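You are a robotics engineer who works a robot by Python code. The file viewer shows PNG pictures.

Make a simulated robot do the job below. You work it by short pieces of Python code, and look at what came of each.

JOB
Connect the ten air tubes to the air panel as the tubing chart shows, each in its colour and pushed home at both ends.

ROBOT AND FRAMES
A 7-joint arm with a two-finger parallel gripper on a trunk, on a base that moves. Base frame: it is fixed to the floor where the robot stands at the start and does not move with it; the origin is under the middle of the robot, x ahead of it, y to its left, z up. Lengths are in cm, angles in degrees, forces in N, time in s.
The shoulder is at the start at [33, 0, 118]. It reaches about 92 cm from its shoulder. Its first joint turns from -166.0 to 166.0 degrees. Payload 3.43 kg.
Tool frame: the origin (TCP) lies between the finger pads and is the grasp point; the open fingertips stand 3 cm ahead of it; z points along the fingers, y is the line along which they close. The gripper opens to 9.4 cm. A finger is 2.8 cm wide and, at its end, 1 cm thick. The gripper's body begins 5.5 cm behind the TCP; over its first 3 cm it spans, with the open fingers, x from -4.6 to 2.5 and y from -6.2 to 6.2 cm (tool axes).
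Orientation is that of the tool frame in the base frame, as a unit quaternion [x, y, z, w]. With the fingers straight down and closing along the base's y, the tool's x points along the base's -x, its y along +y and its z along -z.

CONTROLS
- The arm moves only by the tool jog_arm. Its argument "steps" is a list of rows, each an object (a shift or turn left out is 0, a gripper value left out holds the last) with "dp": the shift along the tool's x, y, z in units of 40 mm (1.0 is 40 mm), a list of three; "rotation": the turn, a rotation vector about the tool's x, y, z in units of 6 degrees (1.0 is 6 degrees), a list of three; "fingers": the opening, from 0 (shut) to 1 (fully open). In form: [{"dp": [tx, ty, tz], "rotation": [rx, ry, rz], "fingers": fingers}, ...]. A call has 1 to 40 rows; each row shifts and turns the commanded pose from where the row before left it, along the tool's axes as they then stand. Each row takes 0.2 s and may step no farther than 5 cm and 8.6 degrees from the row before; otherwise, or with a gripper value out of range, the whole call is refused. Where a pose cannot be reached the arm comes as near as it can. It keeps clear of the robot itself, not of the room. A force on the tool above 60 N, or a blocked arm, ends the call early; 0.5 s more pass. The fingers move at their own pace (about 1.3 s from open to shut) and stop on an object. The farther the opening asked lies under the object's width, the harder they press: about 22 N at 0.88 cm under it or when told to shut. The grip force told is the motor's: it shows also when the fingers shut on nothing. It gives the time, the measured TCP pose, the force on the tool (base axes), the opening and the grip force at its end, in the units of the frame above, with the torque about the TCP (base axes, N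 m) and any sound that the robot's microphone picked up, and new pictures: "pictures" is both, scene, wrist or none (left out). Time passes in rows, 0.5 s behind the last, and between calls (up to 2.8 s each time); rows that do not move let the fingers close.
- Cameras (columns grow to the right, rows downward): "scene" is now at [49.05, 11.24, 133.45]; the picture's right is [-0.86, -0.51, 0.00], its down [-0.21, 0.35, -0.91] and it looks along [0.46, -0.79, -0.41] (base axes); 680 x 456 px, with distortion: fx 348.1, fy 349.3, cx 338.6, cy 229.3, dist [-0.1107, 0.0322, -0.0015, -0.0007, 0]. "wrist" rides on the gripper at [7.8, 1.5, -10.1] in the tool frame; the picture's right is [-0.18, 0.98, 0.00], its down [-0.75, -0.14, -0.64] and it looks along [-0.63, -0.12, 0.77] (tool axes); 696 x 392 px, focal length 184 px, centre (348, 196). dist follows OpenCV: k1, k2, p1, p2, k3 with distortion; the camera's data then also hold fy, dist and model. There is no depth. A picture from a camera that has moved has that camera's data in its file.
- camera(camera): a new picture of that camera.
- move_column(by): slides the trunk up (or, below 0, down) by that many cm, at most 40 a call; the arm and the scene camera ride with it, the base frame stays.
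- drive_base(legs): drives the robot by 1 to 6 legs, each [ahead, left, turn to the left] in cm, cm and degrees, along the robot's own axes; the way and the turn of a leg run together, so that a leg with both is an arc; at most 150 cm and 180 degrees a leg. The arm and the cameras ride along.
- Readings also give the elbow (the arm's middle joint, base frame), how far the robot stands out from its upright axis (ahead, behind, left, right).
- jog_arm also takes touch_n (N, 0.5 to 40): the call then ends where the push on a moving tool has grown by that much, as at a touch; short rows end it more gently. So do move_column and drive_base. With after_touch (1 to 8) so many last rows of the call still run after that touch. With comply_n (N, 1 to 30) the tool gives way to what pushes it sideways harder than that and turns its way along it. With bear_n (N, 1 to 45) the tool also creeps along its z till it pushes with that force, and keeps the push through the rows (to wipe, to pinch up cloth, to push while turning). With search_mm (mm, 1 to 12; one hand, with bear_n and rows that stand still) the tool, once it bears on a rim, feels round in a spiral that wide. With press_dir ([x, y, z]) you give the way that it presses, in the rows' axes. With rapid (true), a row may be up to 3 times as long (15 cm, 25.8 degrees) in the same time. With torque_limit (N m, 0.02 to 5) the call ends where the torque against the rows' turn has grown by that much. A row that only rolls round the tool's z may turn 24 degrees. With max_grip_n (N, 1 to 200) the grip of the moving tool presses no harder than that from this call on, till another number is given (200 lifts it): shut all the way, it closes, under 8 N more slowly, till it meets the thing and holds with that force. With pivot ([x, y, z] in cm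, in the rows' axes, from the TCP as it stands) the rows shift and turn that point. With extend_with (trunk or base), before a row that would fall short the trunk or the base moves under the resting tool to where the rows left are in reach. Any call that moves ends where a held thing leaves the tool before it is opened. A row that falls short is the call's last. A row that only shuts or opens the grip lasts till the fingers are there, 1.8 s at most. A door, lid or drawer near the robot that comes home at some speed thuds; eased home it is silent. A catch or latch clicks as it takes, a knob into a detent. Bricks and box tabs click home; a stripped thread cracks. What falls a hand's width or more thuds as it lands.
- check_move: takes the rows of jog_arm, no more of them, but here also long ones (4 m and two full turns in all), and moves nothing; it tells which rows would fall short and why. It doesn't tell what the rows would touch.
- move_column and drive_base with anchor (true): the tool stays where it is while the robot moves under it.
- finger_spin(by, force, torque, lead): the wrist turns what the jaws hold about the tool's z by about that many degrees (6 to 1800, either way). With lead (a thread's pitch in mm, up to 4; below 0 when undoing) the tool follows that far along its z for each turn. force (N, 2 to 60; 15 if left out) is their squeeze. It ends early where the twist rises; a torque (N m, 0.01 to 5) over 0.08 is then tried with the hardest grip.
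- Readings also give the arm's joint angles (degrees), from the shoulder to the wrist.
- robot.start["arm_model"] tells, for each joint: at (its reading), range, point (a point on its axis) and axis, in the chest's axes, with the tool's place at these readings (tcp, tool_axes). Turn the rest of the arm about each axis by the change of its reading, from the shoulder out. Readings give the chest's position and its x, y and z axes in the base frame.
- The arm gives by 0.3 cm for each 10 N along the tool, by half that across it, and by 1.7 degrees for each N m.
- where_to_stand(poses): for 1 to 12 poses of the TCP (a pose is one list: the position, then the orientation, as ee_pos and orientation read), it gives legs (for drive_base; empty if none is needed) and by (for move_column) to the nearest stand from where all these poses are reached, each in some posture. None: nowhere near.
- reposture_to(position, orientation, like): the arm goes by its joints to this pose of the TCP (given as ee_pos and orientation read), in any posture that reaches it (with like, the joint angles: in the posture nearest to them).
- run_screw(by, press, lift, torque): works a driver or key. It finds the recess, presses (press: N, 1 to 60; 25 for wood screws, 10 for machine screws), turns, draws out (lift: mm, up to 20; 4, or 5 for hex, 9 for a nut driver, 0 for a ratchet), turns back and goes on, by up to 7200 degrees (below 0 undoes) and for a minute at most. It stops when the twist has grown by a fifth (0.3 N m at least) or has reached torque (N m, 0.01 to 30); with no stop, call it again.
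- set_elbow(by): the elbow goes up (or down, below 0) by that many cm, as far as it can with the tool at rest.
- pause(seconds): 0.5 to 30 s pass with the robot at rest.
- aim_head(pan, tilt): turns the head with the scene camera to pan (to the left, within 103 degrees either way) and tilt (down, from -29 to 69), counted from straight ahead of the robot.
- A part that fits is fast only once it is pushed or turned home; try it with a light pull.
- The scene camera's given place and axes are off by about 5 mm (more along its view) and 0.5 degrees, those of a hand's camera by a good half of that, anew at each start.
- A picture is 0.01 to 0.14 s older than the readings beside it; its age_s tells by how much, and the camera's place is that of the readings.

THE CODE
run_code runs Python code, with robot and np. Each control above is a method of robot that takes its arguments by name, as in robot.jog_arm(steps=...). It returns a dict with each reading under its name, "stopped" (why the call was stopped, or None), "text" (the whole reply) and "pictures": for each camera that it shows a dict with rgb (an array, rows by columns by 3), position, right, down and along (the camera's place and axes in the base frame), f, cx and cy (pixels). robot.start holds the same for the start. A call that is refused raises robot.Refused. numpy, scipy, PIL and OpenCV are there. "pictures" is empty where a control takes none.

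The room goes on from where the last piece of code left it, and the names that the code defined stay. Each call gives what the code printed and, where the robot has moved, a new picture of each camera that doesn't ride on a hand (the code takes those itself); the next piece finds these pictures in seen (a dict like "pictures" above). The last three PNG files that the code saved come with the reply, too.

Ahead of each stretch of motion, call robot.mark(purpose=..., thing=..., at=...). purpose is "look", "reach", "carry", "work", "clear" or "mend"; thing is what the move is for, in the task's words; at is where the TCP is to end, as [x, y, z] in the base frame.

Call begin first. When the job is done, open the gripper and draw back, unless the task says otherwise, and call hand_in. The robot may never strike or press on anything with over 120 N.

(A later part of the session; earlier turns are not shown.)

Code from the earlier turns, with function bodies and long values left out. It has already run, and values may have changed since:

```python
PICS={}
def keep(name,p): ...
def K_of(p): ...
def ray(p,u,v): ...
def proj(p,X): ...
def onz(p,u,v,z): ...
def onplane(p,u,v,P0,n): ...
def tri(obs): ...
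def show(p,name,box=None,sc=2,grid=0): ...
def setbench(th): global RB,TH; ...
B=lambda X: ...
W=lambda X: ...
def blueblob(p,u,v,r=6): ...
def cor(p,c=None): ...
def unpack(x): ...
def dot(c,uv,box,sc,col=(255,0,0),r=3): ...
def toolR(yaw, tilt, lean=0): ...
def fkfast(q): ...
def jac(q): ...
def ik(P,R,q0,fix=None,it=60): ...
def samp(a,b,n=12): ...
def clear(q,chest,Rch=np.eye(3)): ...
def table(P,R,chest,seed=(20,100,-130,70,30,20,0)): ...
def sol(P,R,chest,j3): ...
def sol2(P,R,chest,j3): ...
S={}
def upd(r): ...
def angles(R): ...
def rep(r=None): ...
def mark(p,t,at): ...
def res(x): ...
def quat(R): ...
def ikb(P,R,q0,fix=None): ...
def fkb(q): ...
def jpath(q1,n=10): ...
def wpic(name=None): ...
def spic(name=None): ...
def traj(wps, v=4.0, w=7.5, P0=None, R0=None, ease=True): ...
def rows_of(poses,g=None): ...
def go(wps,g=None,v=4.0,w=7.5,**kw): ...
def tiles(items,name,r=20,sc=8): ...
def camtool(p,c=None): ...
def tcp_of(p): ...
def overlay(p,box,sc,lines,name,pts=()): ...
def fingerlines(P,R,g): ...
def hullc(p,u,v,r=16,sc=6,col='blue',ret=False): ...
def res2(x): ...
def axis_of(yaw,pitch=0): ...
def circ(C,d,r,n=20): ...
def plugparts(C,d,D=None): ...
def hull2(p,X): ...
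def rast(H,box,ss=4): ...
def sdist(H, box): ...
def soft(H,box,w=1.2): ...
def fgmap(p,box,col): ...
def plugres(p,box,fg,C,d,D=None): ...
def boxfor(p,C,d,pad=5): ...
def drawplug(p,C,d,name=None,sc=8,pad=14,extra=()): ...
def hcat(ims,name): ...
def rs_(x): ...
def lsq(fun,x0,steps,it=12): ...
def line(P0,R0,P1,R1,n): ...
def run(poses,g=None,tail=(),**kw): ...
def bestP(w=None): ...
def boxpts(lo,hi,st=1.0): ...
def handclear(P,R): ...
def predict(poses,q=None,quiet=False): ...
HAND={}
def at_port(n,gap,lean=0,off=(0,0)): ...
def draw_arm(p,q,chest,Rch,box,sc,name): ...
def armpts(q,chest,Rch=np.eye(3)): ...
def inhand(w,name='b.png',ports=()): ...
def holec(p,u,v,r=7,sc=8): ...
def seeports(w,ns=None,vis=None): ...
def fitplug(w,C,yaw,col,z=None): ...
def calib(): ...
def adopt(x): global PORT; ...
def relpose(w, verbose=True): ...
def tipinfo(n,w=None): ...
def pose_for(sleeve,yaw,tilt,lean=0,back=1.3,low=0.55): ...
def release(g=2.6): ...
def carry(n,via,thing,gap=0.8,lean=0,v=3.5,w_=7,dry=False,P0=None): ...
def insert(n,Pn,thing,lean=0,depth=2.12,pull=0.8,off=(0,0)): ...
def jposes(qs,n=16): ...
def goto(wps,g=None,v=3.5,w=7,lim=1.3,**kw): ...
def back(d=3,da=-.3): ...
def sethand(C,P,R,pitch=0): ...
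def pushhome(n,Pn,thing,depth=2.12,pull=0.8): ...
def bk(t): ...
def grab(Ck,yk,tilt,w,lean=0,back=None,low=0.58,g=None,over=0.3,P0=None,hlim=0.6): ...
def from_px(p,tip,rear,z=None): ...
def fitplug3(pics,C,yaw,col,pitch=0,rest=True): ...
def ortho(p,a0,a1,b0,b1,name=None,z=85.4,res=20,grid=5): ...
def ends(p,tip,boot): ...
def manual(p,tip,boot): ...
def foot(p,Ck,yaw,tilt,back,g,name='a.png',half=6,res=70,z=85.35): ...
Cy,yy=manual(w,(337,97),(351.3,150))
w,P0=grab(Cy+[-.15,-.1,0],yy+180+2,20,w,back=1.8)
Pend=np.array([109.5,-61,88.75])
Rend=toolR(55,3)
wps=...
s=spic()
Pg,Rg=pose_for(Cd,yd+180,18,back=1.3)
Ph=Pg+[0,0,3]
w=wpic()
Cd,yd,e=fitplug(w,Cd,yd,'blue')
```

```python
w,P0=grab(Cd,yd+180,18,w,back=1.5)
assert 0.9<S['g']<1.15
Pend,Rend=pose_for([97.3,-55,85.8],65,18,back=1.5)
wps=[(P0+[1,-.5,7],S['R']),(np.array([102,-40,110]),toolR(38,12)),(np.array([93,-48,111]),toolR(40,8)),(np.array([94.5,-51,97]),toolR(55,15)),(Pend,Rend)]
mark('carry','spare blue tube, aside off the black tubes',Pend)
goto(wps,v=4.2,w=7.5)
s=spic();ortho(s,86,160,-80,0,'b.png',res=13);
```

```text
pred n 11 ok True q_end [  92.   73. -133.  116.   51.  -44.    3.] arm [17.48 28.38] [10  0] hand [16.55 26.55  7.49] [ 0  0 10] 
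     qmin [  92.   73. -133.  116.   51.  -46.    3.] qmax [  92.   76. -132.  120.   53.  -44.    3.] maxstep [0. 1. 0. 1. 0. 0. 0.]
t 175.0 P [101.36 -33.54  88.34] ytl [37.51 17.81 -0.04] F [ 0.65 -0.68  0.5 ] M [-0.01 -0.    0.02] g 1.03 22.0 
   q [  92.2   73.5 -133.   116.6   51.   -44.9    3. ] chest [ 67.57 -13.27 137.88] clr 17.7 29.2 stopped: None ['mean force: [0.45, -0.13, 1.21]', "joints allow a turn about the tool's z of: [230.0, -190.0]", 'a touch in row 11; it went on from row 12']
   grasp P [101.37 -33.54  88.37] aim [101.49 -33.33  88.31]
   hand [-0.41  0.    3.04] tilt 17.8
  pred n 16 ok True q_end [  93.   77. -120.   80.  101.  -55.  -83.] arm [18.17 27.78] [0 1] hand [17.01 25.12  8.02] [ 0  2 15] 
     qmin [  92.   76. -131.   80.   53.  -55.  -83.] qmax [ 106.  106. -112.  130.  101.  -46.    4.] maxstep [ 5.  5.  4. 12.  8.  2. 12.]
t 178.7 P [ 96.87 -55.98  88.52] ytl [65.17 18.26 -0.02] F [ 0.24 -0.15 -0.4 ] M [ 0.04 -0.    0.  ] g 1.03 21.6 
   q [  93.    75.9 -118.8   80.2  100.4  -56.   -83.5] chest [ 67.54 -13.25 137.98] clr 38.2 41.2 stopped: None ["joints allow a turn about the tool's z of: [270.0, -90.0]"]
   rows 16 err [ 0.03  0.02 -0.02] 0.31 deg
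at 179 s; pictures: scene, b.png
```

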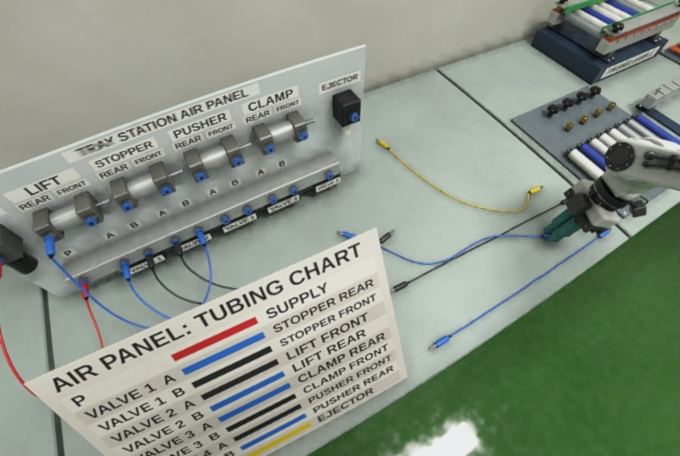

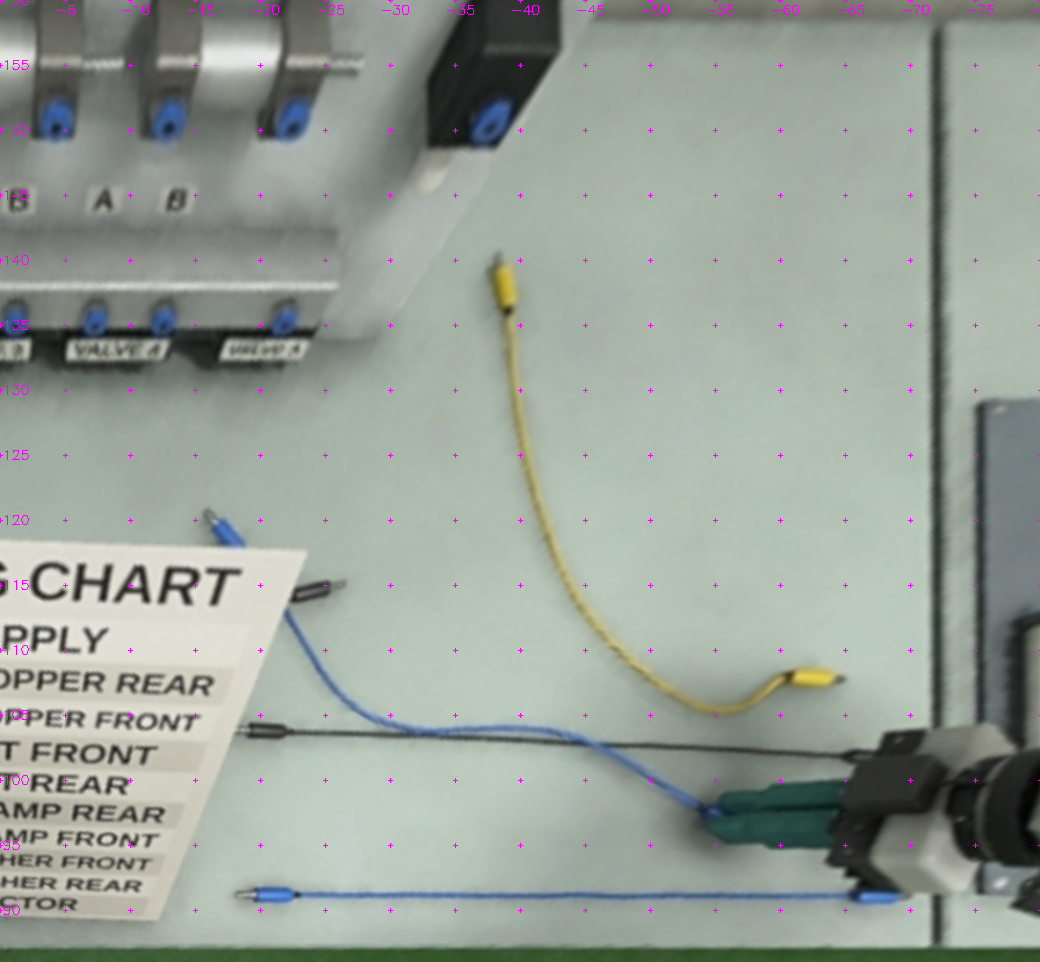

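```python
P1=np.array([107,-64,117]);R1=toolR(70,5)
mark('mend','spare blue tube, out from under the black tubes',P1)
goto([(np.array([100,-63,96]),toolR(68,12)),(np.array([105,-65,108]),toolR(70,6)),(P1,R1)],v=3,w=7)
s=spic();ortho(s,86,160,-80,0,'b.png',res=13);
```

```text
pred n 13 ok True q_end [  80.  100. -106.   71.  110.  -78.  -83.] arm [37.81 39.89] [3 8] hand [41.41 39.84  8.98] [ 0 12  0] 
     qmin [  80.   76. -118.   69.  101.  -78.  -89.] qmax [  92.  100. -106.   78.  110.  -57.  -83.] maxstep [2. 2. 2. 3. 1. 2. 2.]
t 181.6 P [107.05 -63.98 116.96] ytl [69.94  5.13  0.04] F [-0.1  -0.02 -0.4 ] M [-0.01 -0.   -0.02] g 1.03 22.0 
   q [  80.5   98.  -104.2   71.4  107.4  -78.6  -82.9] chest [ 67.68 -13.33 139.02] clr 39.0 41.4 stopped: None ["joints allow a turn about the tool's z of: [270.0, -90.0]"]
   rows 13 err [ 0.05  0.02 -0.04] 0.15 deg
at 182 s; pictures: scene, b.png
```

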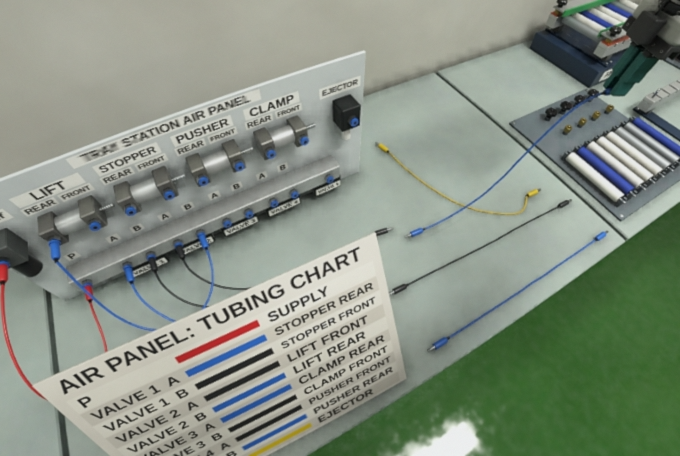

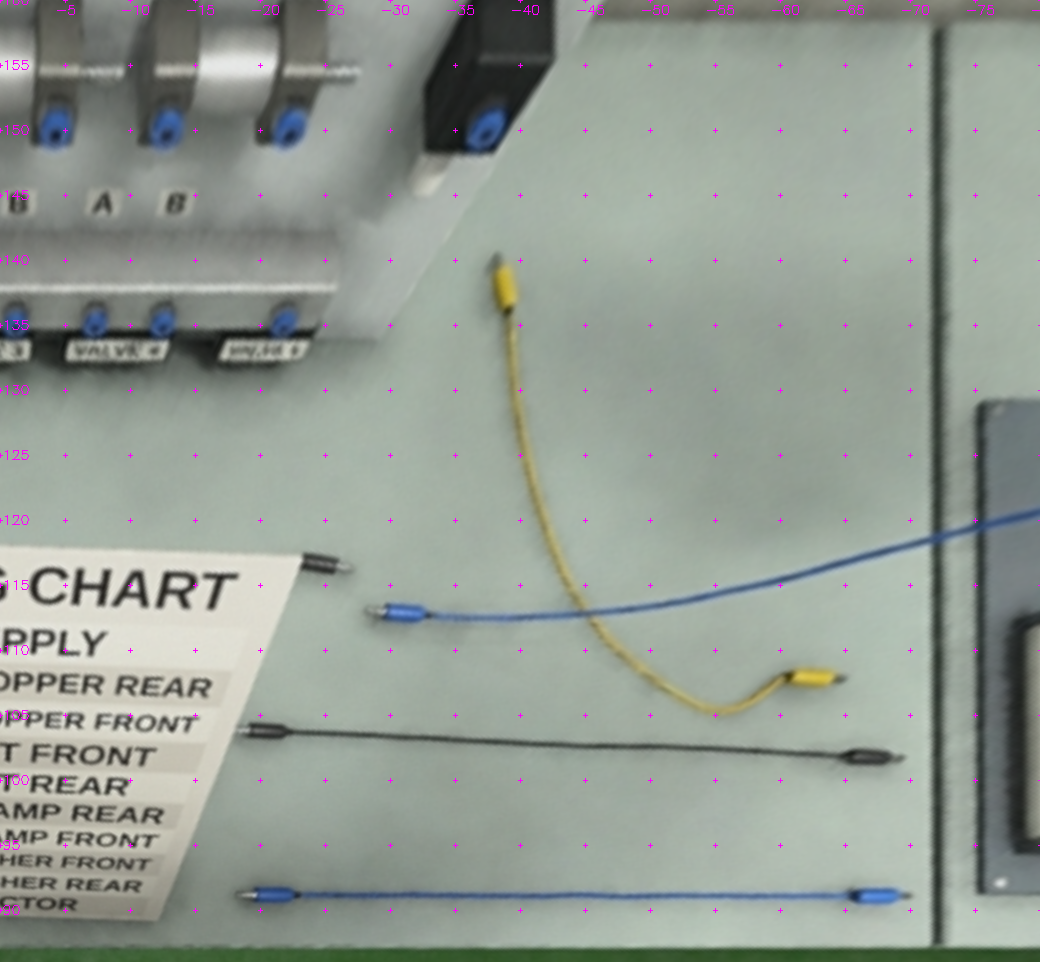

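```python
Pend=np.array([96.8,-66,88.7]);Rend=toolR(45,4)
mark('carry','spare blue tube, aside off the black tubes',Pend)
goto([(np.array([106,-66,106]),toolR(62,3)),(np.array([99.5,-67,94.5]),toolR(50,3)),(Pend,Rend)],v=4,w=7)
mark('clear','spare blue tube',Pend+[0,0,5]);release(2.4)
s=spic();ortho(s,86,160,-80,0,'b.png',res=13);
C2=np.array([116.7,-24.4,85.6]);C2,y2,e=fitplug(s,C2,-97,'black');print(C2,y2,e)
Pg,Rg=pose_for(C2,y2,5,back=bk(5));Ph=Pg+[0,0,4]
wps=[(S['P']+[.3,.3,5],S['R']),(np.array([106,-50,99]),toolR(-5,4)),(np.array([115,-32,98]),toolR(-65,5)),(Ph,Rg)]
o=predict(traj(wps,4.2,8));predict([0,(Pg,Rg)],o[-1][1]);
```

```text
pred n 9 ok True q_end [  85.   75. -119.   62.   93.  -55.  -67.] arm [37.34 38.55] [8 3] hand [48.05 39.86  9.02] [0 0 8] 
     qmin [  79.   75. -119.   62.   93.  -77.  -82.] qmax [  85.   96. -106.   71.  106.  -55.  -67.] maxstep [2. 3. 2. 2. 2. 3. 2.]
t 184.2 P [ 96.78 -66.16  88.72] ytl [44.8   4.14 -0.15] F [0.84 0.38 1.4 ] M [ 0.04 -0.1  -0.01] g 1.03 22.4 
   q [  86.    74.9 -118.1   63.1   92.7  -56.6  -66.5] chest [ 67.61 -13.24 138.32] clr 37.2 43.3 stopped: None ["joints allow a turn about the tool's z of: [240.0, -100.0]"]
   rows 9 err [-0.02 -0.16  0.02] 0.29 deg
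   released g 2.4 F [ 0.04 -0.2   0.4 ] []
[116.48 -24.65  85.6 ] -101.28631569648601 0.1682859754025495
  pred n 21 ok True q_end [  56.   67. -111.   98.   61.  -79.  151.] arm [5.69 8.42] [20 20] hand [10.27  7.13 11.47] [15 20  0] 
     qmin [  56.   67. -119.   67.   61.  -79.  -64.] qmax [  90.   88. -111.  106.   93.  -57.  151.] maxstep [ 3.  4.  1.  6.  3.  2. 15.]
  pred n 1 ok True q_end [  55.   64. -113.   92.   59.  -75.  149.] arm [6.   7.93] [0 0] hand [14.84  7.54  8.43] [0 0 0] 
     qmin [  55.   64. -113.   92.   59.  -75.  149.] qmax [  55.   64. -113.   92.   59.  -75.  149.] maxstep
at 185 s; pictures: scene, b.png
```

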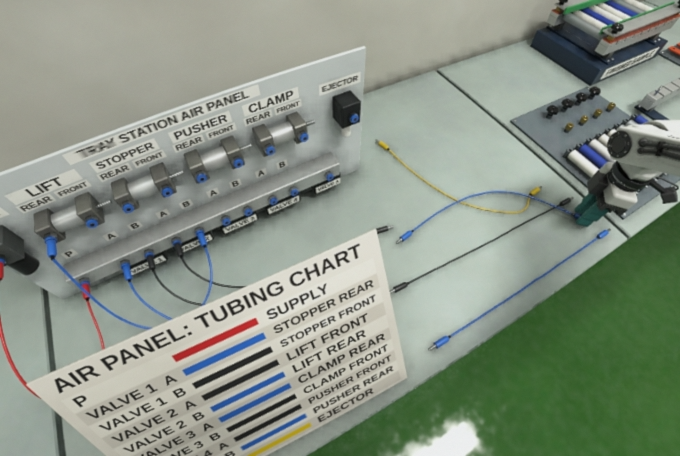

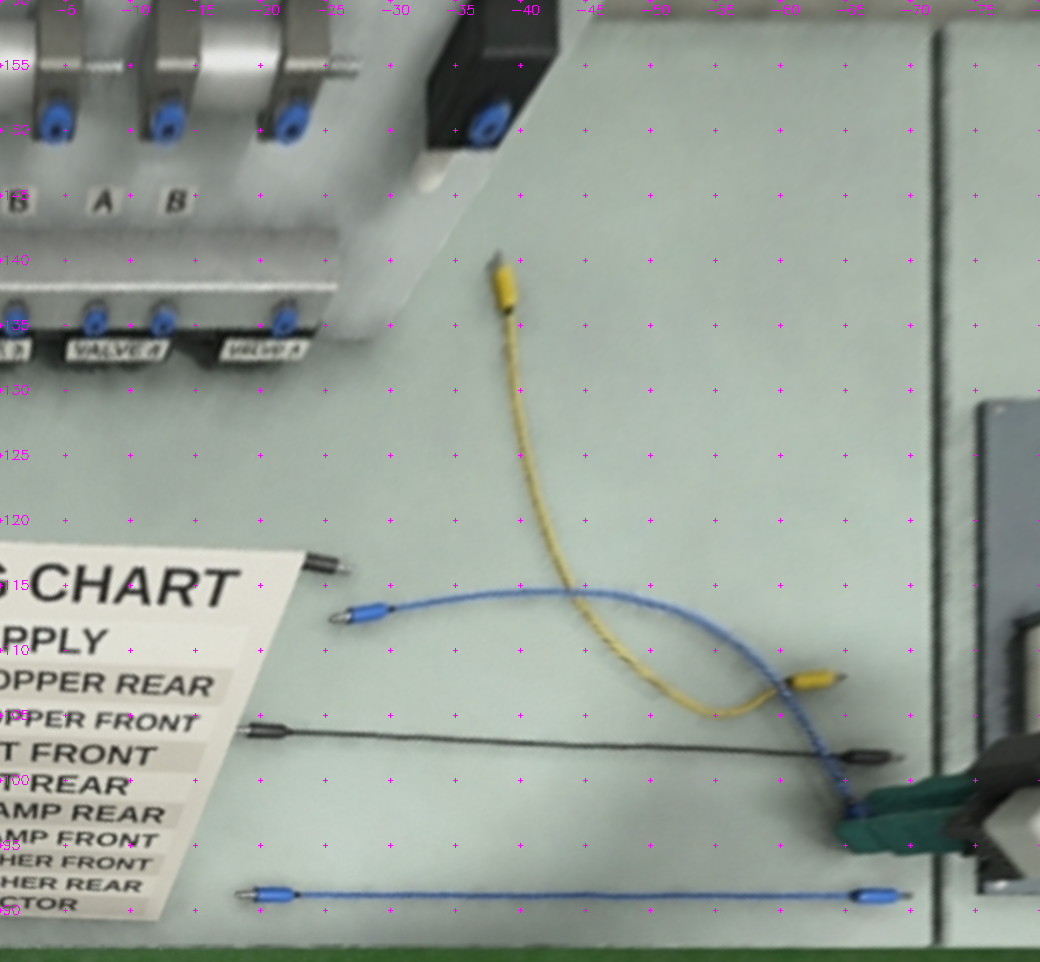

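```python
mark('reach','black tube of VALVE 2 A, second plug',Pg)
goto(wps,v=4.2,w=8)
w=wpic();C2,y2,e=fitplug(w,C2,y2,'black');print(w['name'],C2,y2,e);drawplug(cor(w),C2,axis_of(y2),'b.png',pad=25);show(w,'a.png');
```

```text
pred n 21 ok True q_end [  56.   67. -111.   98.   61.  -79.  151.] arm [5.69 8.42] [20 20] hand [10.27  7.13 11.47] [15 20  0] 
     qmin [  56.   67. -119.   67.   61.  -79.  -64.] qmax [  90.   88. -111.  106.   93.  -57.  151.] maxstep [ 3.  4.  1.  6.  3.  2. 15.]
t 189.8 P [116.61 -24.06  91.83] ytl [-101.48    5.12   -0.35] F [ 0.35 -1.15  0.  ] M [-0.03  0.    0.02] g 2.4 0.0 
   q [  55.8   67.4 -110.9   97.6   61.4  -78.7  151.2] chest [ 67.61 -13.23 138.28] clr 5.6 8.3 stopped: None ["joints allow a turn about the tool's z of: [60.0, -330.0]"]
   rows 21 err [ 0.03  0.12 -0.33] 0.42 deg
w65 [116.74 -24.19  85.6 ] -100.20249380458053 0.2586519075559692
at 190 s; pictures: scene, b.png, a.png
```

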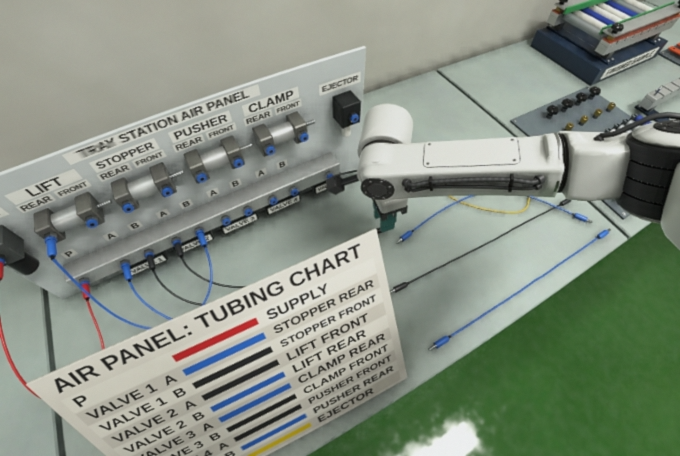

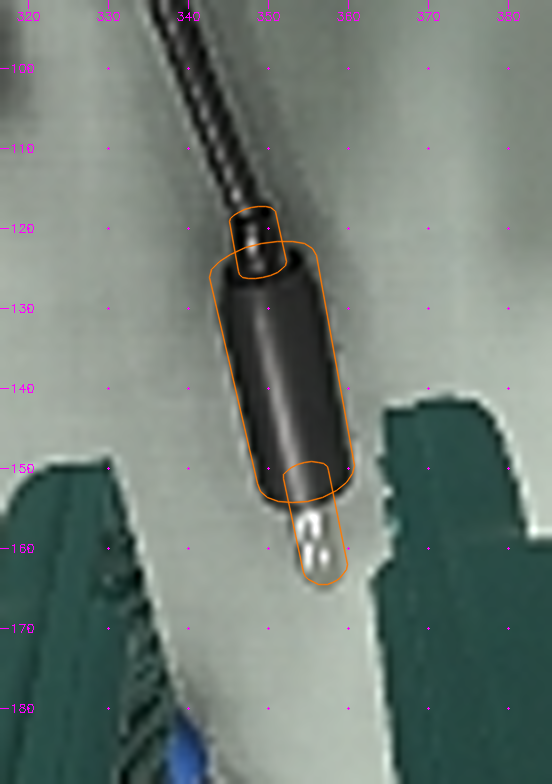

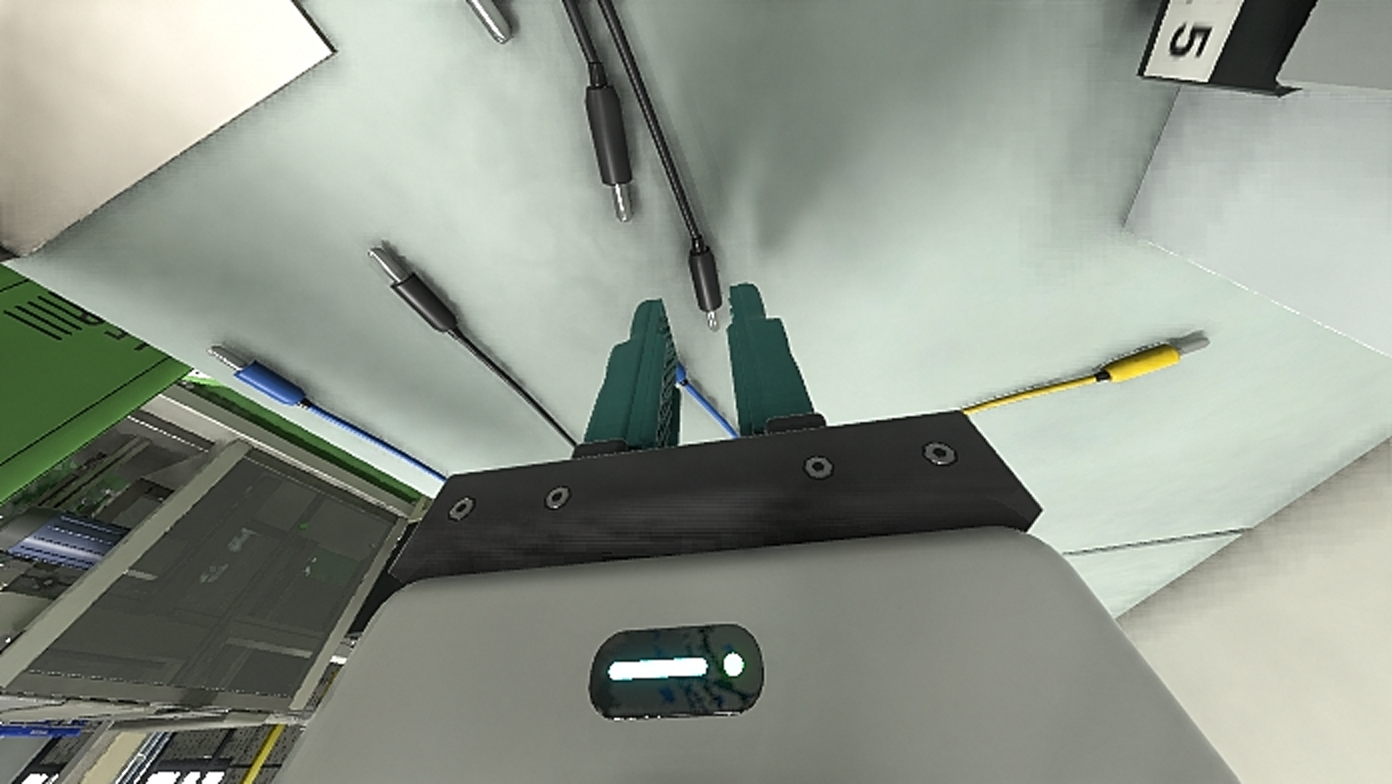

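```python
w,P0=grab(C2+[0,-.04,0],y2,9,w)
assert 0.9<S['g']<1.15
t_=HAND['tilt']
via=[(P0+[1,.5,6],S['R']),(np.array([120.5,-19,104]),toolR(-85,t_)),(np.array([121,-8,115]),toolR(-60,t_)),(np.array([119.5,9,116]),toolR(-25,t_)),(np.array([121.8,20.5,110]),toolR(-3,t_))]
o=carry('LIFT_F',via,'',dry=True)
```

```text
pred n 13 ok True q_end [  52.   65. -114.   91.   58.  -77.  151.] arm [4.97 8.15] [ 4 12] hand [13.34  6.88  7.96] [ 0 12 12] 
     qmin [  52.   65. -114.   91.   58.  -79.  151.] qmax [  55.   67. -111.   97.   61.  -77.  152.] maxstep [1. 0. 0. 1. 1. 0. 0.]
t 193.7 P [116.66 -23.63  88.21] ytl [-100.34    8.9     0.1 ] F [-1.04  0.09  2.5 ] M [0.01 0.07 0.03] g 1.03 21.8 
   q [  52.5   64.3 -113.4   92.3   56.8  -77.7  151.2] chest [ 67.61 -13.23 138.28] clr 5.2 8.4 stopped: None ['mean force: [-0.52, 0.26, 1.38]', "joints allow a turn about the tool's z of: [60.0, -330.0]", 'a touch in row 13; it went on from row 14']
   grasp P [116.69 -23.64  88.21] aim [116.86 -23.55  88.2 ]
   hand [-0.16  0.    2.67] tilt 8.9
  pred n 21 ok True q_end [ -5.  83. -97.  71.  76. -79.  77.] arm [4.88 7.23] [0 2] hand [ 8.27  4.39 10.28] [18  4  0] 
     qmin [  -5.   66. -112.   71.   58.  -94.   77.] qmax [ 53.  88. -93. 109.  79. -79. 152.] maxstep [5. 3. 2. 9. 3. 3. 8.]
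  pred n 1 ok True q_end [ -8.  83. -96.  63.  78. -78.  72.] arm [11.79  6.07] [0 0] hand [10.73  3.45 28.7 ] [0 0 0] 
     qmin [ -8.  83. -96.  63.  78. -78.  72.] qmax [ -8.  83. -96.  63.  78. -78.  72.] maxstep
at 194 s; pictures: scene, b.png
```

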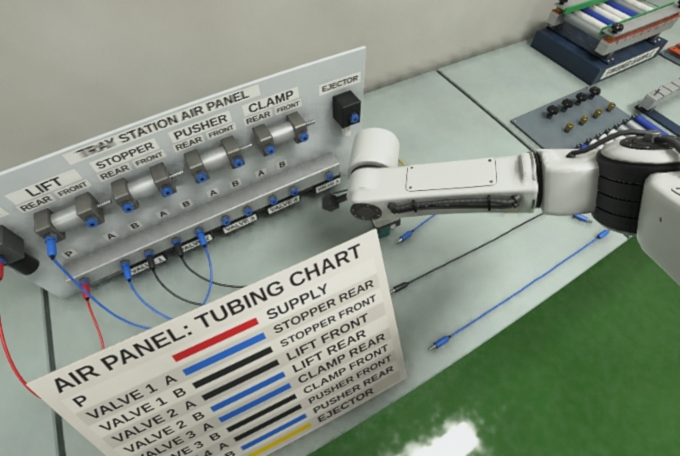

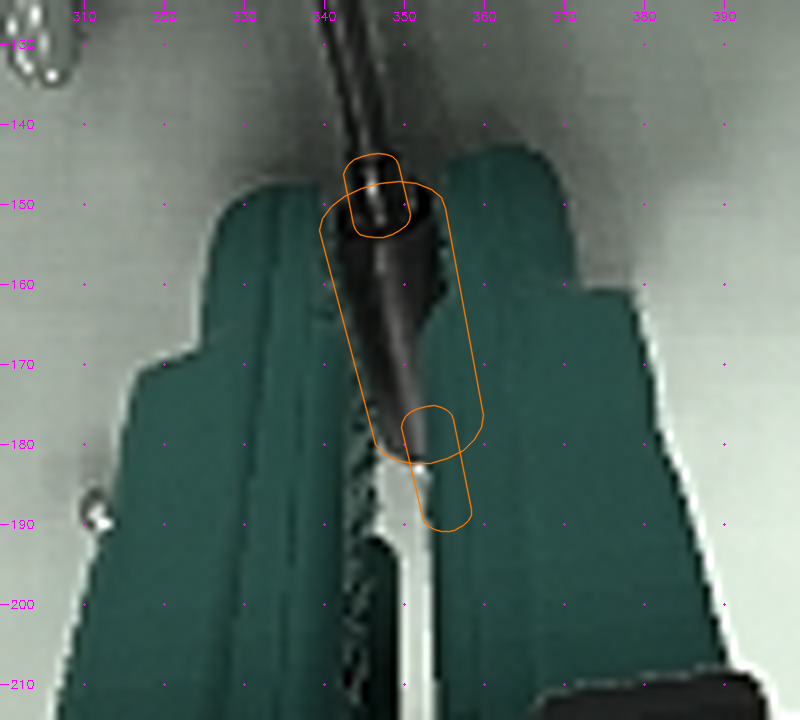

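```python
via=[(P0+[1,.8,6],S['R']),(np.array([120.3,-17,103]),toolR(-85,t_)),(np.array([120,-4,112]),toolR(-58,t_)),(np.array([118.5,11,113]),toolR(-23,t_)),(np.array([121.5,20.7,109.5]),toolR(-3,t_))]
Pn,w=carry('LIFT_F',via,'black tube of VALVE 2 A to LIFT FRONT',v=3.6)
```

```text
pred n 20 ok True q_end [ -5.  83. -97.  71.  76. -79.  77.] arm [4.85 7.34] [0 3] hand [ 7.43  4.03 10.32] [17  4  0] 
     qmin [  -5.   66. -112.   71.   58.  -93.   77.] qmax [ 53.  85. -95. 109.  76. -79. 153.] maxstep [ 5.  3.  3. 10.  3.  3.  9.]
  pred n 1 ok True q_end [ -8.  83. -96.  63.  78. -78.  72.] arm [11.8   6.07] [0 0] hand [10.73  3.45 28.7 ] [0 0 0] 
     qmin [ -8.  83. -96.  63.  78. -78.  72.] qmax [ -8.  83. -96.  63.  78. -78.  72.] maxstep 
t 198.1 P [124.77  22.78 108.44] ytl [0.27 9.09 0.12] F [ 0.36 -0.23  0.2 ] M [ 0.02 -0.04 -0.01] g 1.03 22.0 
   q [ -5.2  82.  -95.9  70.9  75.4 -79.6  77.4] chest [ 67.64 -13.21 138.29] clr 11.4 8.3 stopped: None ["joints allow a turn about the tool's z of: [100.0, -250.0]"]
   rows 20 err [-0.09  0.36 -0.2 ] 0.35 deg
   relpose ['STOP_R', 'STOP_F', 'PUSH_R', 'PUSH_F', 'CLAMP_R', 'CLAMP_F', '3A'] [-0.02  0.01 -0.07 -0.07 -0.01 -0.02] rms 0.32
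   tip-port cam [-0.94  0.3  -0.17] read [-0.91  0.36 -0.15] w67
at 198 s; pictures: scene, a.png, b.png
```

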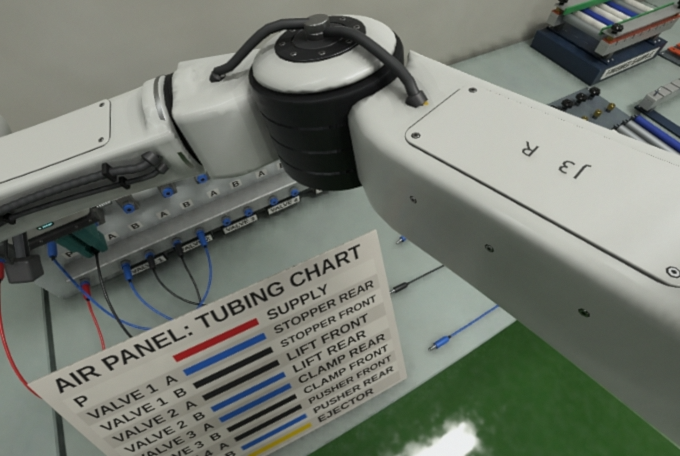

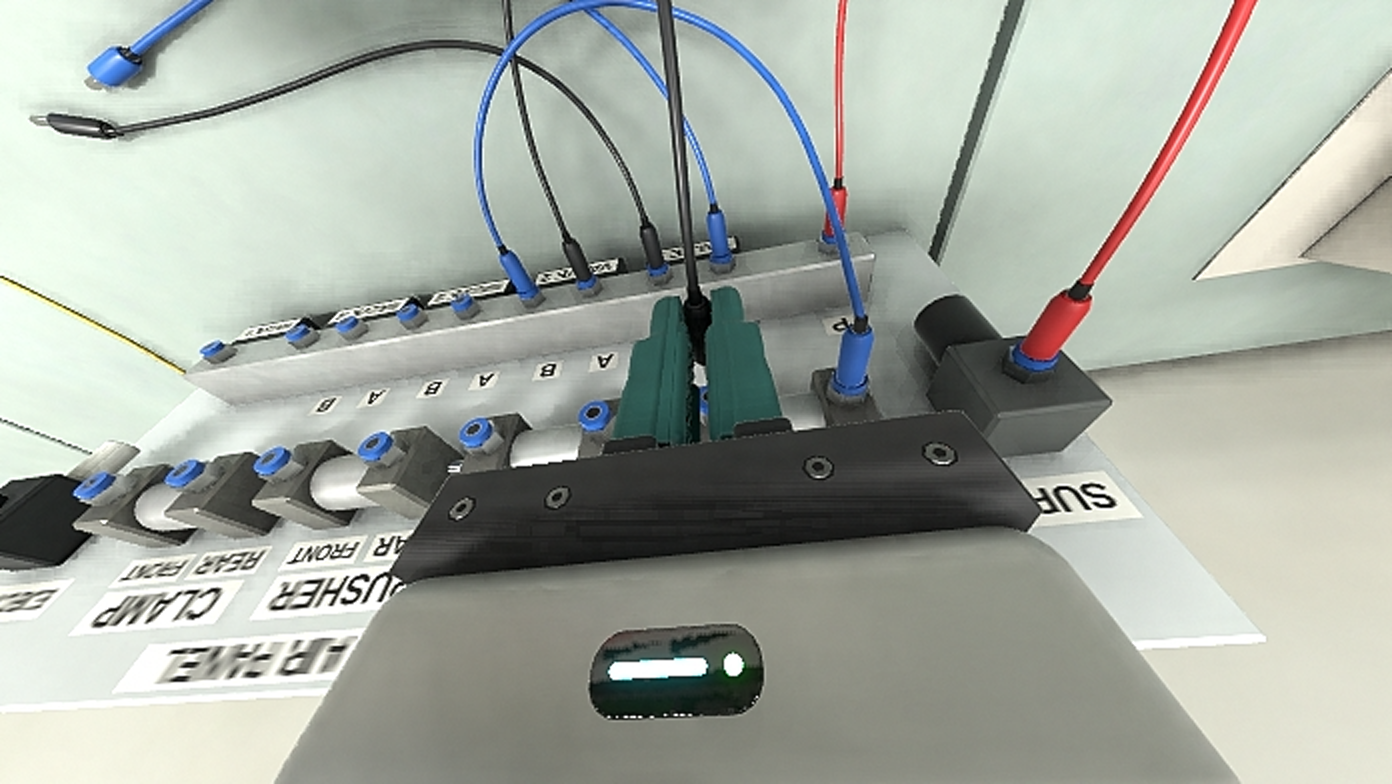

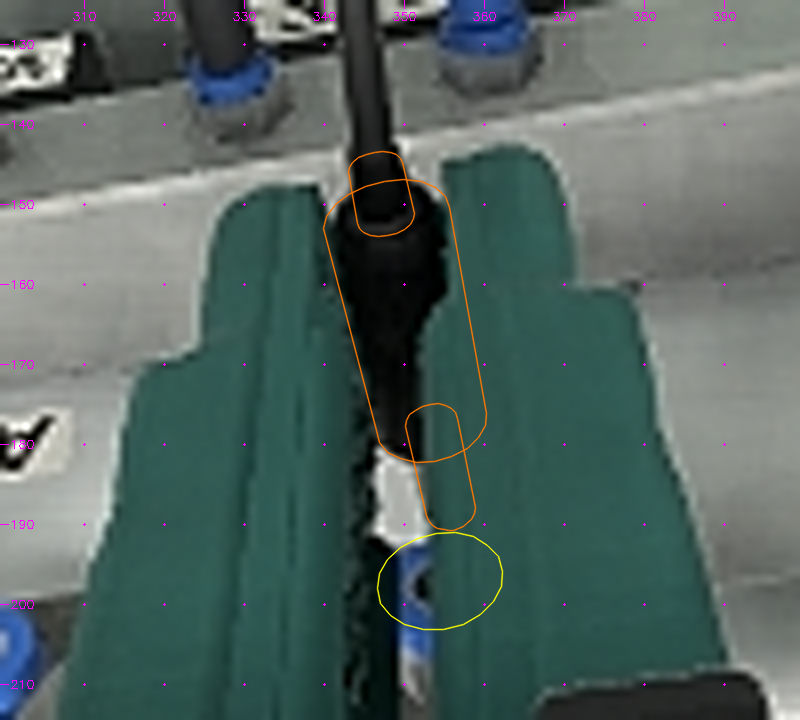

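```python
Pn,w,ok=insert('LIFT_F',Pn,'black tube into LIFT FRONT',depth=2.2,pull=0.9)
w67=PICS['w67'];ortho(w67,105,135,-32,5,'a.png',res=28)
C1,y1=manual(w67,(15,60),(61,65));Cb,yb=from_px(w67,(42,43),(67,26.5))
```

```text
t 202.1 P [127.12  22.55 108.58] ytl [ 0.37  8.99 -0.02] F [ 4.62  6.7  -4.5 ] M [0.19 0.01 0.19] g 1.03 21.8 
   q [ -7.6  83.  -96.2  63.5  77.8 -78.5  72.1] chest [ 67.72 -13.32 138.03] clr 11.7 6.1 stopped: None ["joints allow a turn about the tool's z of: [100.0, -240.0]", 'heard: snap']
   rows 17 err [ 0.16  0.13 -0.06]
   relpose ['STOP_R', 'STOP_F', 'PUSH_R', 'PUSH_F', 'CLAMP_R'] [-0.05  0.01  0.03 -0.01  0.    0.01] rms 0.06
   tip-port cam [ 1.53 -0.02  0.03] read [ 1.5   0.05 -0.02] w68
   INSERT LIFT_F ok depth 1.53 pull 4.6
    w67 [114.69 -20.87  85.6 ] [116.23 -15.71  85.6 ] apparent length 5.39
   plug [113.53 -11.81  85.6 ] yaw -82 len 5.1
at 202 s; pictures: scene, b.png, a.png
```

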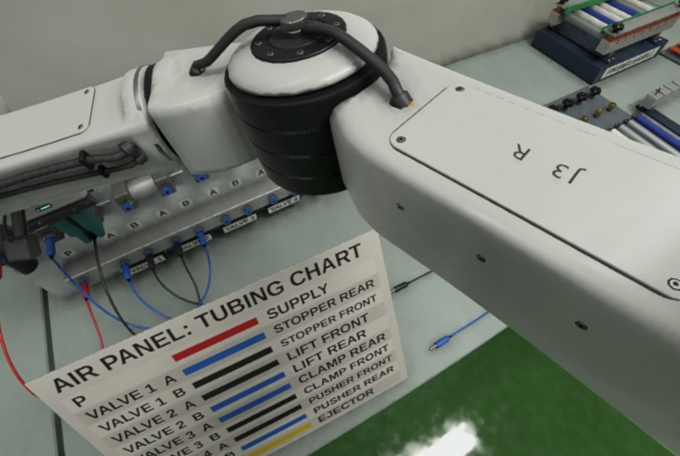

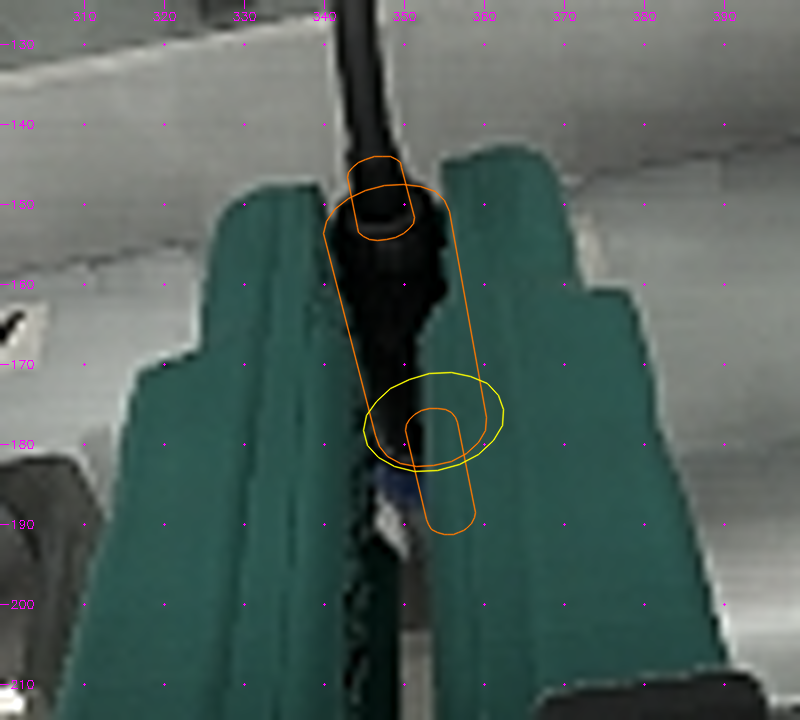

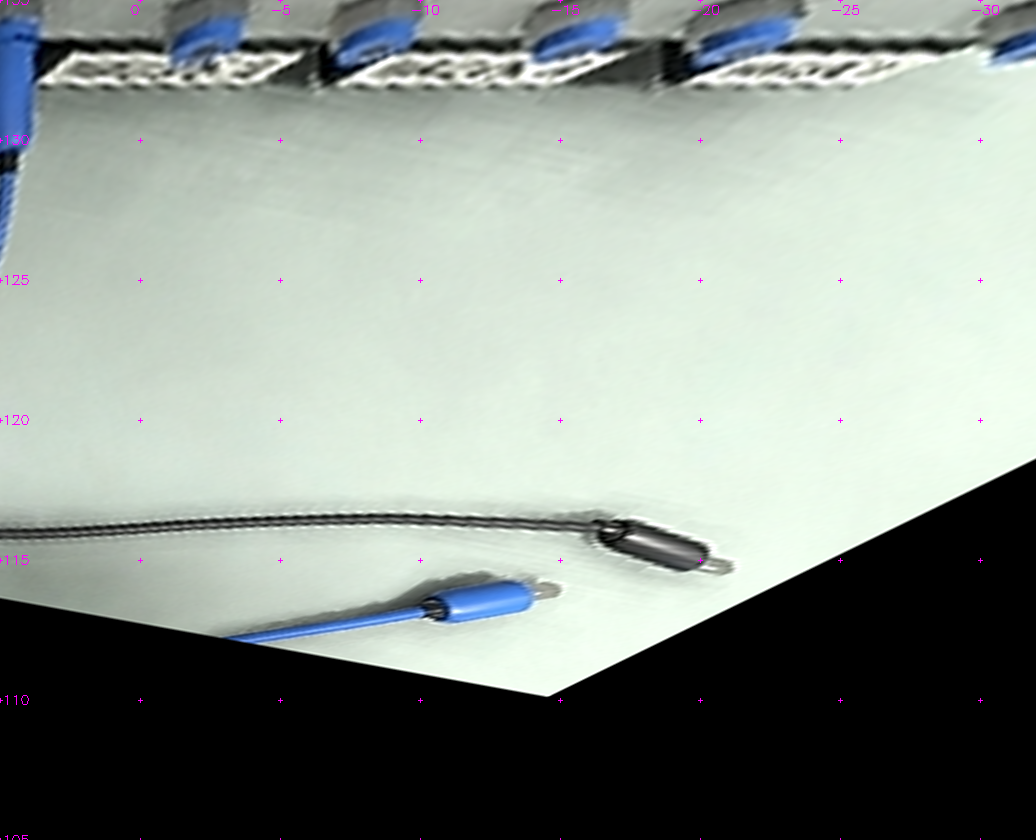

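```python
C1=np.array([115.5,-18.1,85.6]);y1=-107;Cb=np.array([113.5,-12.2,85.6]);yb=-81
for ch in (S['chest'],np.array([67.7,-3,138]),np.array([67.7,7,138])):
    print(ch)
    for n,(s_,y,t) in {'blackA':(C1,y1,0),'blackA+2':(C1+[2,-.6,0],y1,0),'blueB':(Cb,yb,0),'blueB+2':(Cb+[2,.3,0],yb,0),'blueB+3.3':(Cb+[3.3,.5,0],yb,0)}.items():
        o=''
        for j3 in (-138,-128,-115):
            q=sol(*pose_for(s_,y,t,back=bk(t)),ch,j3)
            o+=' | none' if q is None else ' | %s %.1f'%(np.round(q[4:]).astype(int),clear(q,ch)[0])
        print('   %-9s'%n,o)
```

```text
[ 67.72 -13.32 138.03]
   blackA     | none | [ 69 -56 170] 2.6 | [ 60 -71 163] 2.6
   blackA+2   | [ 80 -43 170] 4.3 | [ 73 -54 167] 4.3 | [ 64 -69 161] 4.1
   blueB      | [ 70 -45 160] -0.5 | [ 65 -58 154] -0.4 | [ 56 -75 145] -0.6
   blueB+2    | [ 74 -44 157] 0.5 | [ 69 -56 152] 0.1 | [ 60 -72 144] -0.3
   blueB+3.3  | [ 78 -43 155] 1.7 | [ 71 -55 151] 1.1 | [ 62 -70 143] 0.3
[ 67.7  -3.  138. ]
   blackA     | [ 80 -43 159] 1.8 | [ 73 -54 156] 1.6 | [ 64 -69 149] 1.4
   blackA+2   | [ 86 -42 154] 3.7 | [ 78 -53 152] 3.3 | [ 67 -66 147] 2.7
   blueB      | [ 72 -45 146] -0.5 | [ 67 -57 140] -0.7 | [ 58 -73 132] -0.6
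   blueB+2    | [ 76 -43 143] -0.1 | [ 70 -55 139] -0.1 | [ 61 -71 131] -0.3
   blueB+3.3  | [ 79 -43 141] 1.0 | [ 73 -54 138] 0.3 | [ 63 -69 131] -0.7
[ 67.7   7.  138. ]
   blackA     | [ 90 -42 140] 1.1 | [ 81 -52 139] 0.9 | [ 70 -65 135] 0.0
   blackA+2   | [ 96 -42 135] 2.7 | [ 86 -51 135] 2.0 | [ 74 -63 132] 1.4
   blueB      | [ 79 -43 129] -0.5 | [ 72 -54 125] -0.6 | [ 63 -69 119] -0.4
   blueB+2    | [ 83 -42 126] -0.1 | [ 76 -53 124] -0.4 | [ 66 -67 118] -0.5
   blueB+3.3  | [ 86 -42 124] 1.0 | [ 78 -52 123] -0.2 | [ 68 -66 118] -0.6
at 202 s; pictures: none, as the robot has not moved
```

```python
mark('clear','black tube',back()[0]);release(2.8)
r=upd(robot.set_elbow(by=14));rep()
Pg,Rg=pose_for(C1+[.4,-.1,0],-99,0,back=bk(0));Ph=Pg+[1,0,4]
mark('reach','black tube of VALVE 1 B, second plug',Pg)
wps=[back(3,-.6),(np.array([123.3,13,111]),toolR(-15,6)),(np.array([120.5,-9,104]),toolR(-65,2)),(Ph,Rg)]
o=predict(traj(wps,4.2,7.5));predict([0,(Pg,Rg)],o[-1][1])
goto(wps,v=4.2,w=7.5)
w=wpic();C1,y1,e=fitplug(w,C1,y1,'black');print(w['name'],C1,y1,e);drawplug(cor(w),C1,axis_of(y1),'b.png',pad=25);show(w,'a.png');
```

```text
released g 2.82 F [0.11 0.43 0.5 ] []
t 205.7 P [127.1   22.37 108.7 ] ytl [-0.13  9.16 -0.42] F [ 0.05 -0.71 -0.5 ] M [ 0.   -0.02  0.  ] g 2.82 0.1 
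   q [ -19.7  102.9 -139.7   60.9  121.3  -53.6   67.1] chest [ 67.7  -13.35 138.19] clr 16.6 6.0 stopped: None ['out of reach, approached as far as the arm can: row 1']
  pred n 16 ok True q_end [  30.   98. -147.  101.   88.  -33.  167.] arm [3.52 7.19] [15 13] hand [ 9.31  4.09 12.55] [12 11 15] 
     qmin [ -19.   98. -147.   65.   88.  -54.   69.] qmax [  30.  119. -140.  104.  125.  -32.  167.] maxstep [4. 4. 2. 8. 6. 4. 9.]
  pred n 1 ok True q_end [  31.   92. -147.   98.   81.  -33.  169.] arm [2.94 9.3 ] [0 0] hand [11.94  8.    8.55] [0 0 0] 
     qmin [  31.   92. -147.   98.   81.  -33.  169.] qmax [  31.   92. -147.   98.   81.  -33.  169.] maxstep 
  pred n 16 ok True q_end [  30.   98. -147.  101.   88.  -33.  167.] arm [3.52 7.19] [15 13] hand [ 9.31  4.09 12.55] [12 11 15] 
     qmin [ -19.   98. -147.   65.   88.  -54.   69.] qmax [  30.  119. -140.  104.  125.  -32.  167.] maxstep [4. 4. 2. 8. 6. 4. 9.]
t 209.3 P [116.87 -17.84  91.9 ] ytl [-98.89  -0.26  -0.38] F [ 0.13  0.33 -0.2 ] M [ 0.02 -0.01  0.01] g 2.82 0.0 
   q [  46.9   79.  -121.7  100.1   72.   -61.7  158.9] chest [ 67.62 -13.22 138.15] clr 3.6 8.6 stopped: None ["joints allow a turn about the tool's z of: [50.0, -330.0]"]
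   rows 16 err [-0.07  0.13 -0.15] 0.47 deg
w69 [115.66 -17.86  85.6 ] -108.46303946705626 0.3428520765719904
at 209 s; pictures: scene, b.png, a.png
```

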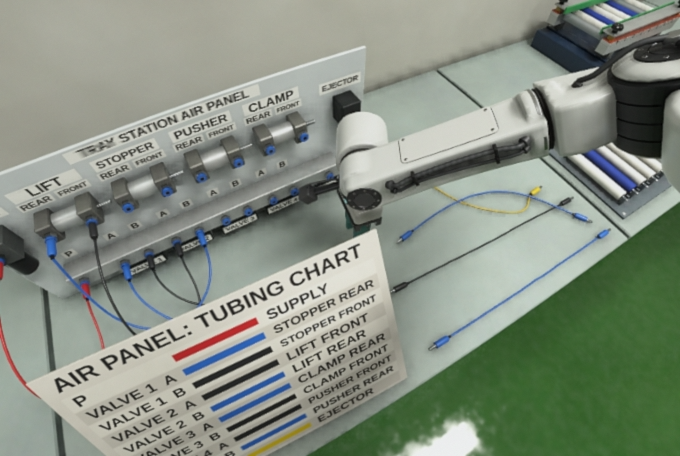

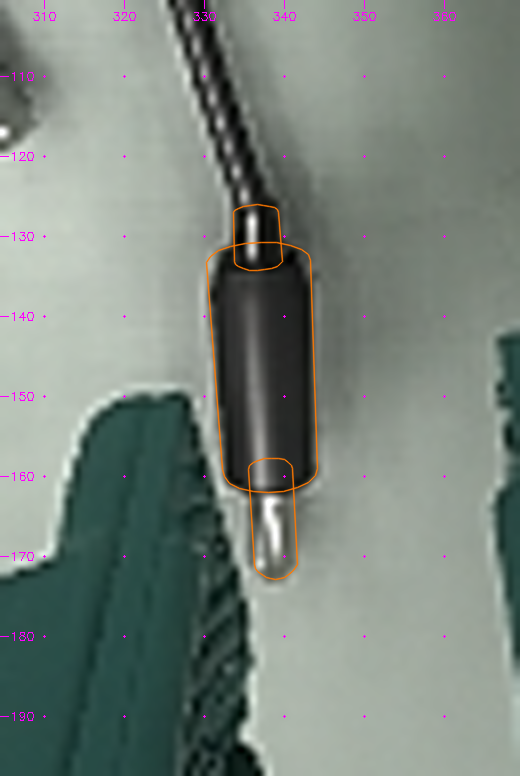

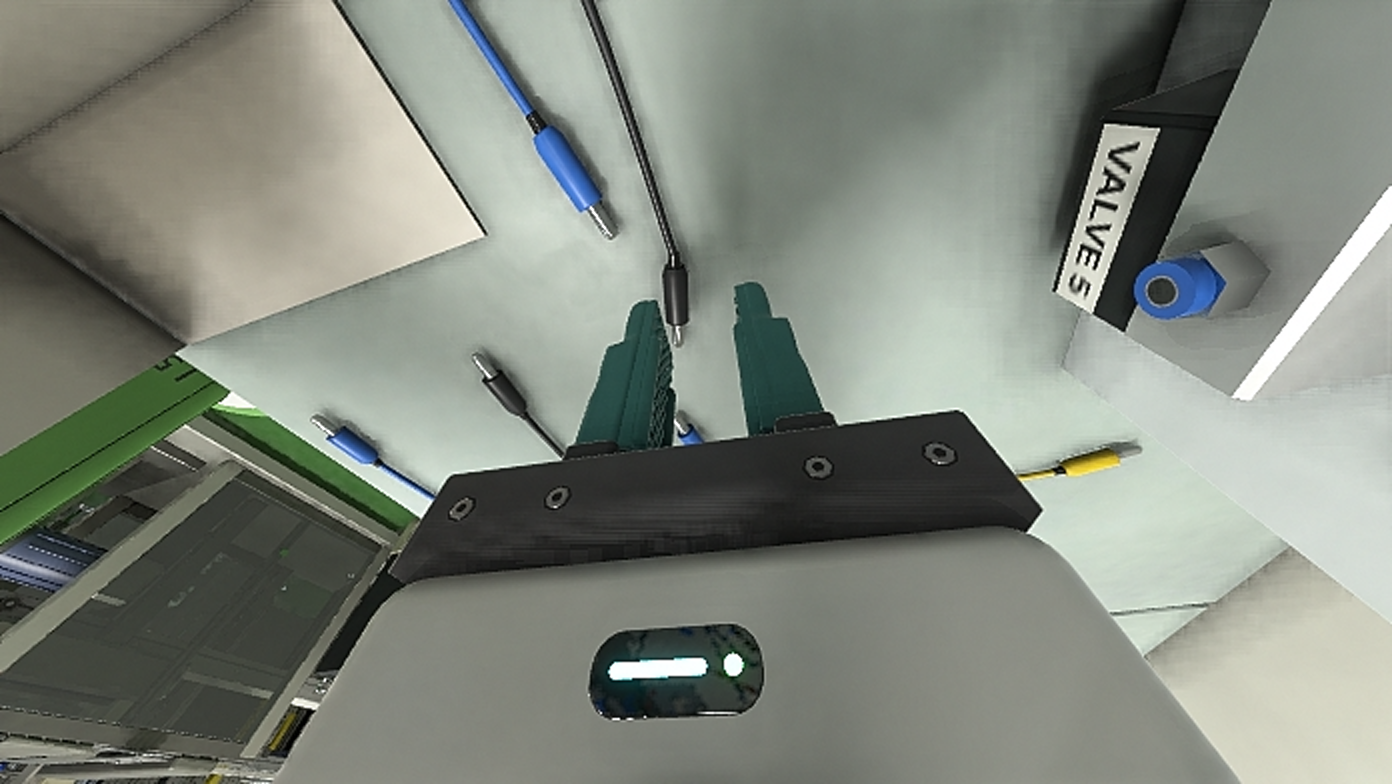

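```python
w,P0=grab(C1+[.25,-.07,0],-104,0,w)
assert 0.9<S['g']<1.15
t_=HAND['tilt']
via=[(P0+[1.5,1,6],toolR(-100,t_)),(np.array([120,-12,103]),toolR(-78,t_)),(np.array([119.5,-2,110]),toolR(-42,t_)),(np.array([121.5,8.5,109.3]),toolR(-6,t_))]
o=carry('STOP_F',via,'',dry=True)
```

```text
pred n 13 ok True q_end [  47.   74. -124.   97.   67.  -60.  165.] arm [2.48 8.79] [4 0] hand [11.3   7.21  8.22] [ 0  0 12] 
     qmin [  47.   74. -124.   97.   67.  -61.  160.] qmax [  47.   78. -122.  100.   71.  -60.  165.] maxstep [0. 1. 0. 1. 1. 0. 1.]
t 213.4 P [115.93 -17.84  88.08] ytl [-103.69   -0.06   -0.1 ] F [0.31 0.47 1.2 ] M [0.01 0.01 0.01] g 1.02 22.1 
   q [  51.    66.4 -116.2   96.9   61.5  -69.3  159.9] chest [ 67.61 -13.23 138.2 ] clr 2.7 9.1 stopped: None ['mean force: [-0.2, -0.07, 1.54]', "joints allow a turn about the tool's z of: [50.0, -340.0]", 'a touch in row 13; it went on from row 14']
   grasp P [115.81 -17.83  88.04] aim [115.97 -17.7   88.02]
   hand [-0.08  0.    2.44] tilt -0.1
  pred n 18 ok True q_end [ 10.  85. -99.  80.  87. -81.  70.] arm [2.51 5.99] [ 0 17] hand [ 9.51  3.96 10.54] [14  4  0] 
     qmin [  10.   68. -115.   80.   63.  -82.   70.] qmax [ 51.  87. -99. 107.  87. -71. 159.] maxstep [4. 3. 2. 8. 3. 2. 9.]
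  pred n 1 ok True q_end [  8.  85. -98.  73.  88. -81.  65.] arm [13.21  4.01] [0 0] hand [13.84  2.03 28.96] [0 0 0] 
     qmin [  8.  85. -98.  73.  88. -81.  65.] qmax [  8.  85. -98.  73.  88. -81.  65.] maxstep
at 213 s; pictures: scene, b.png
```

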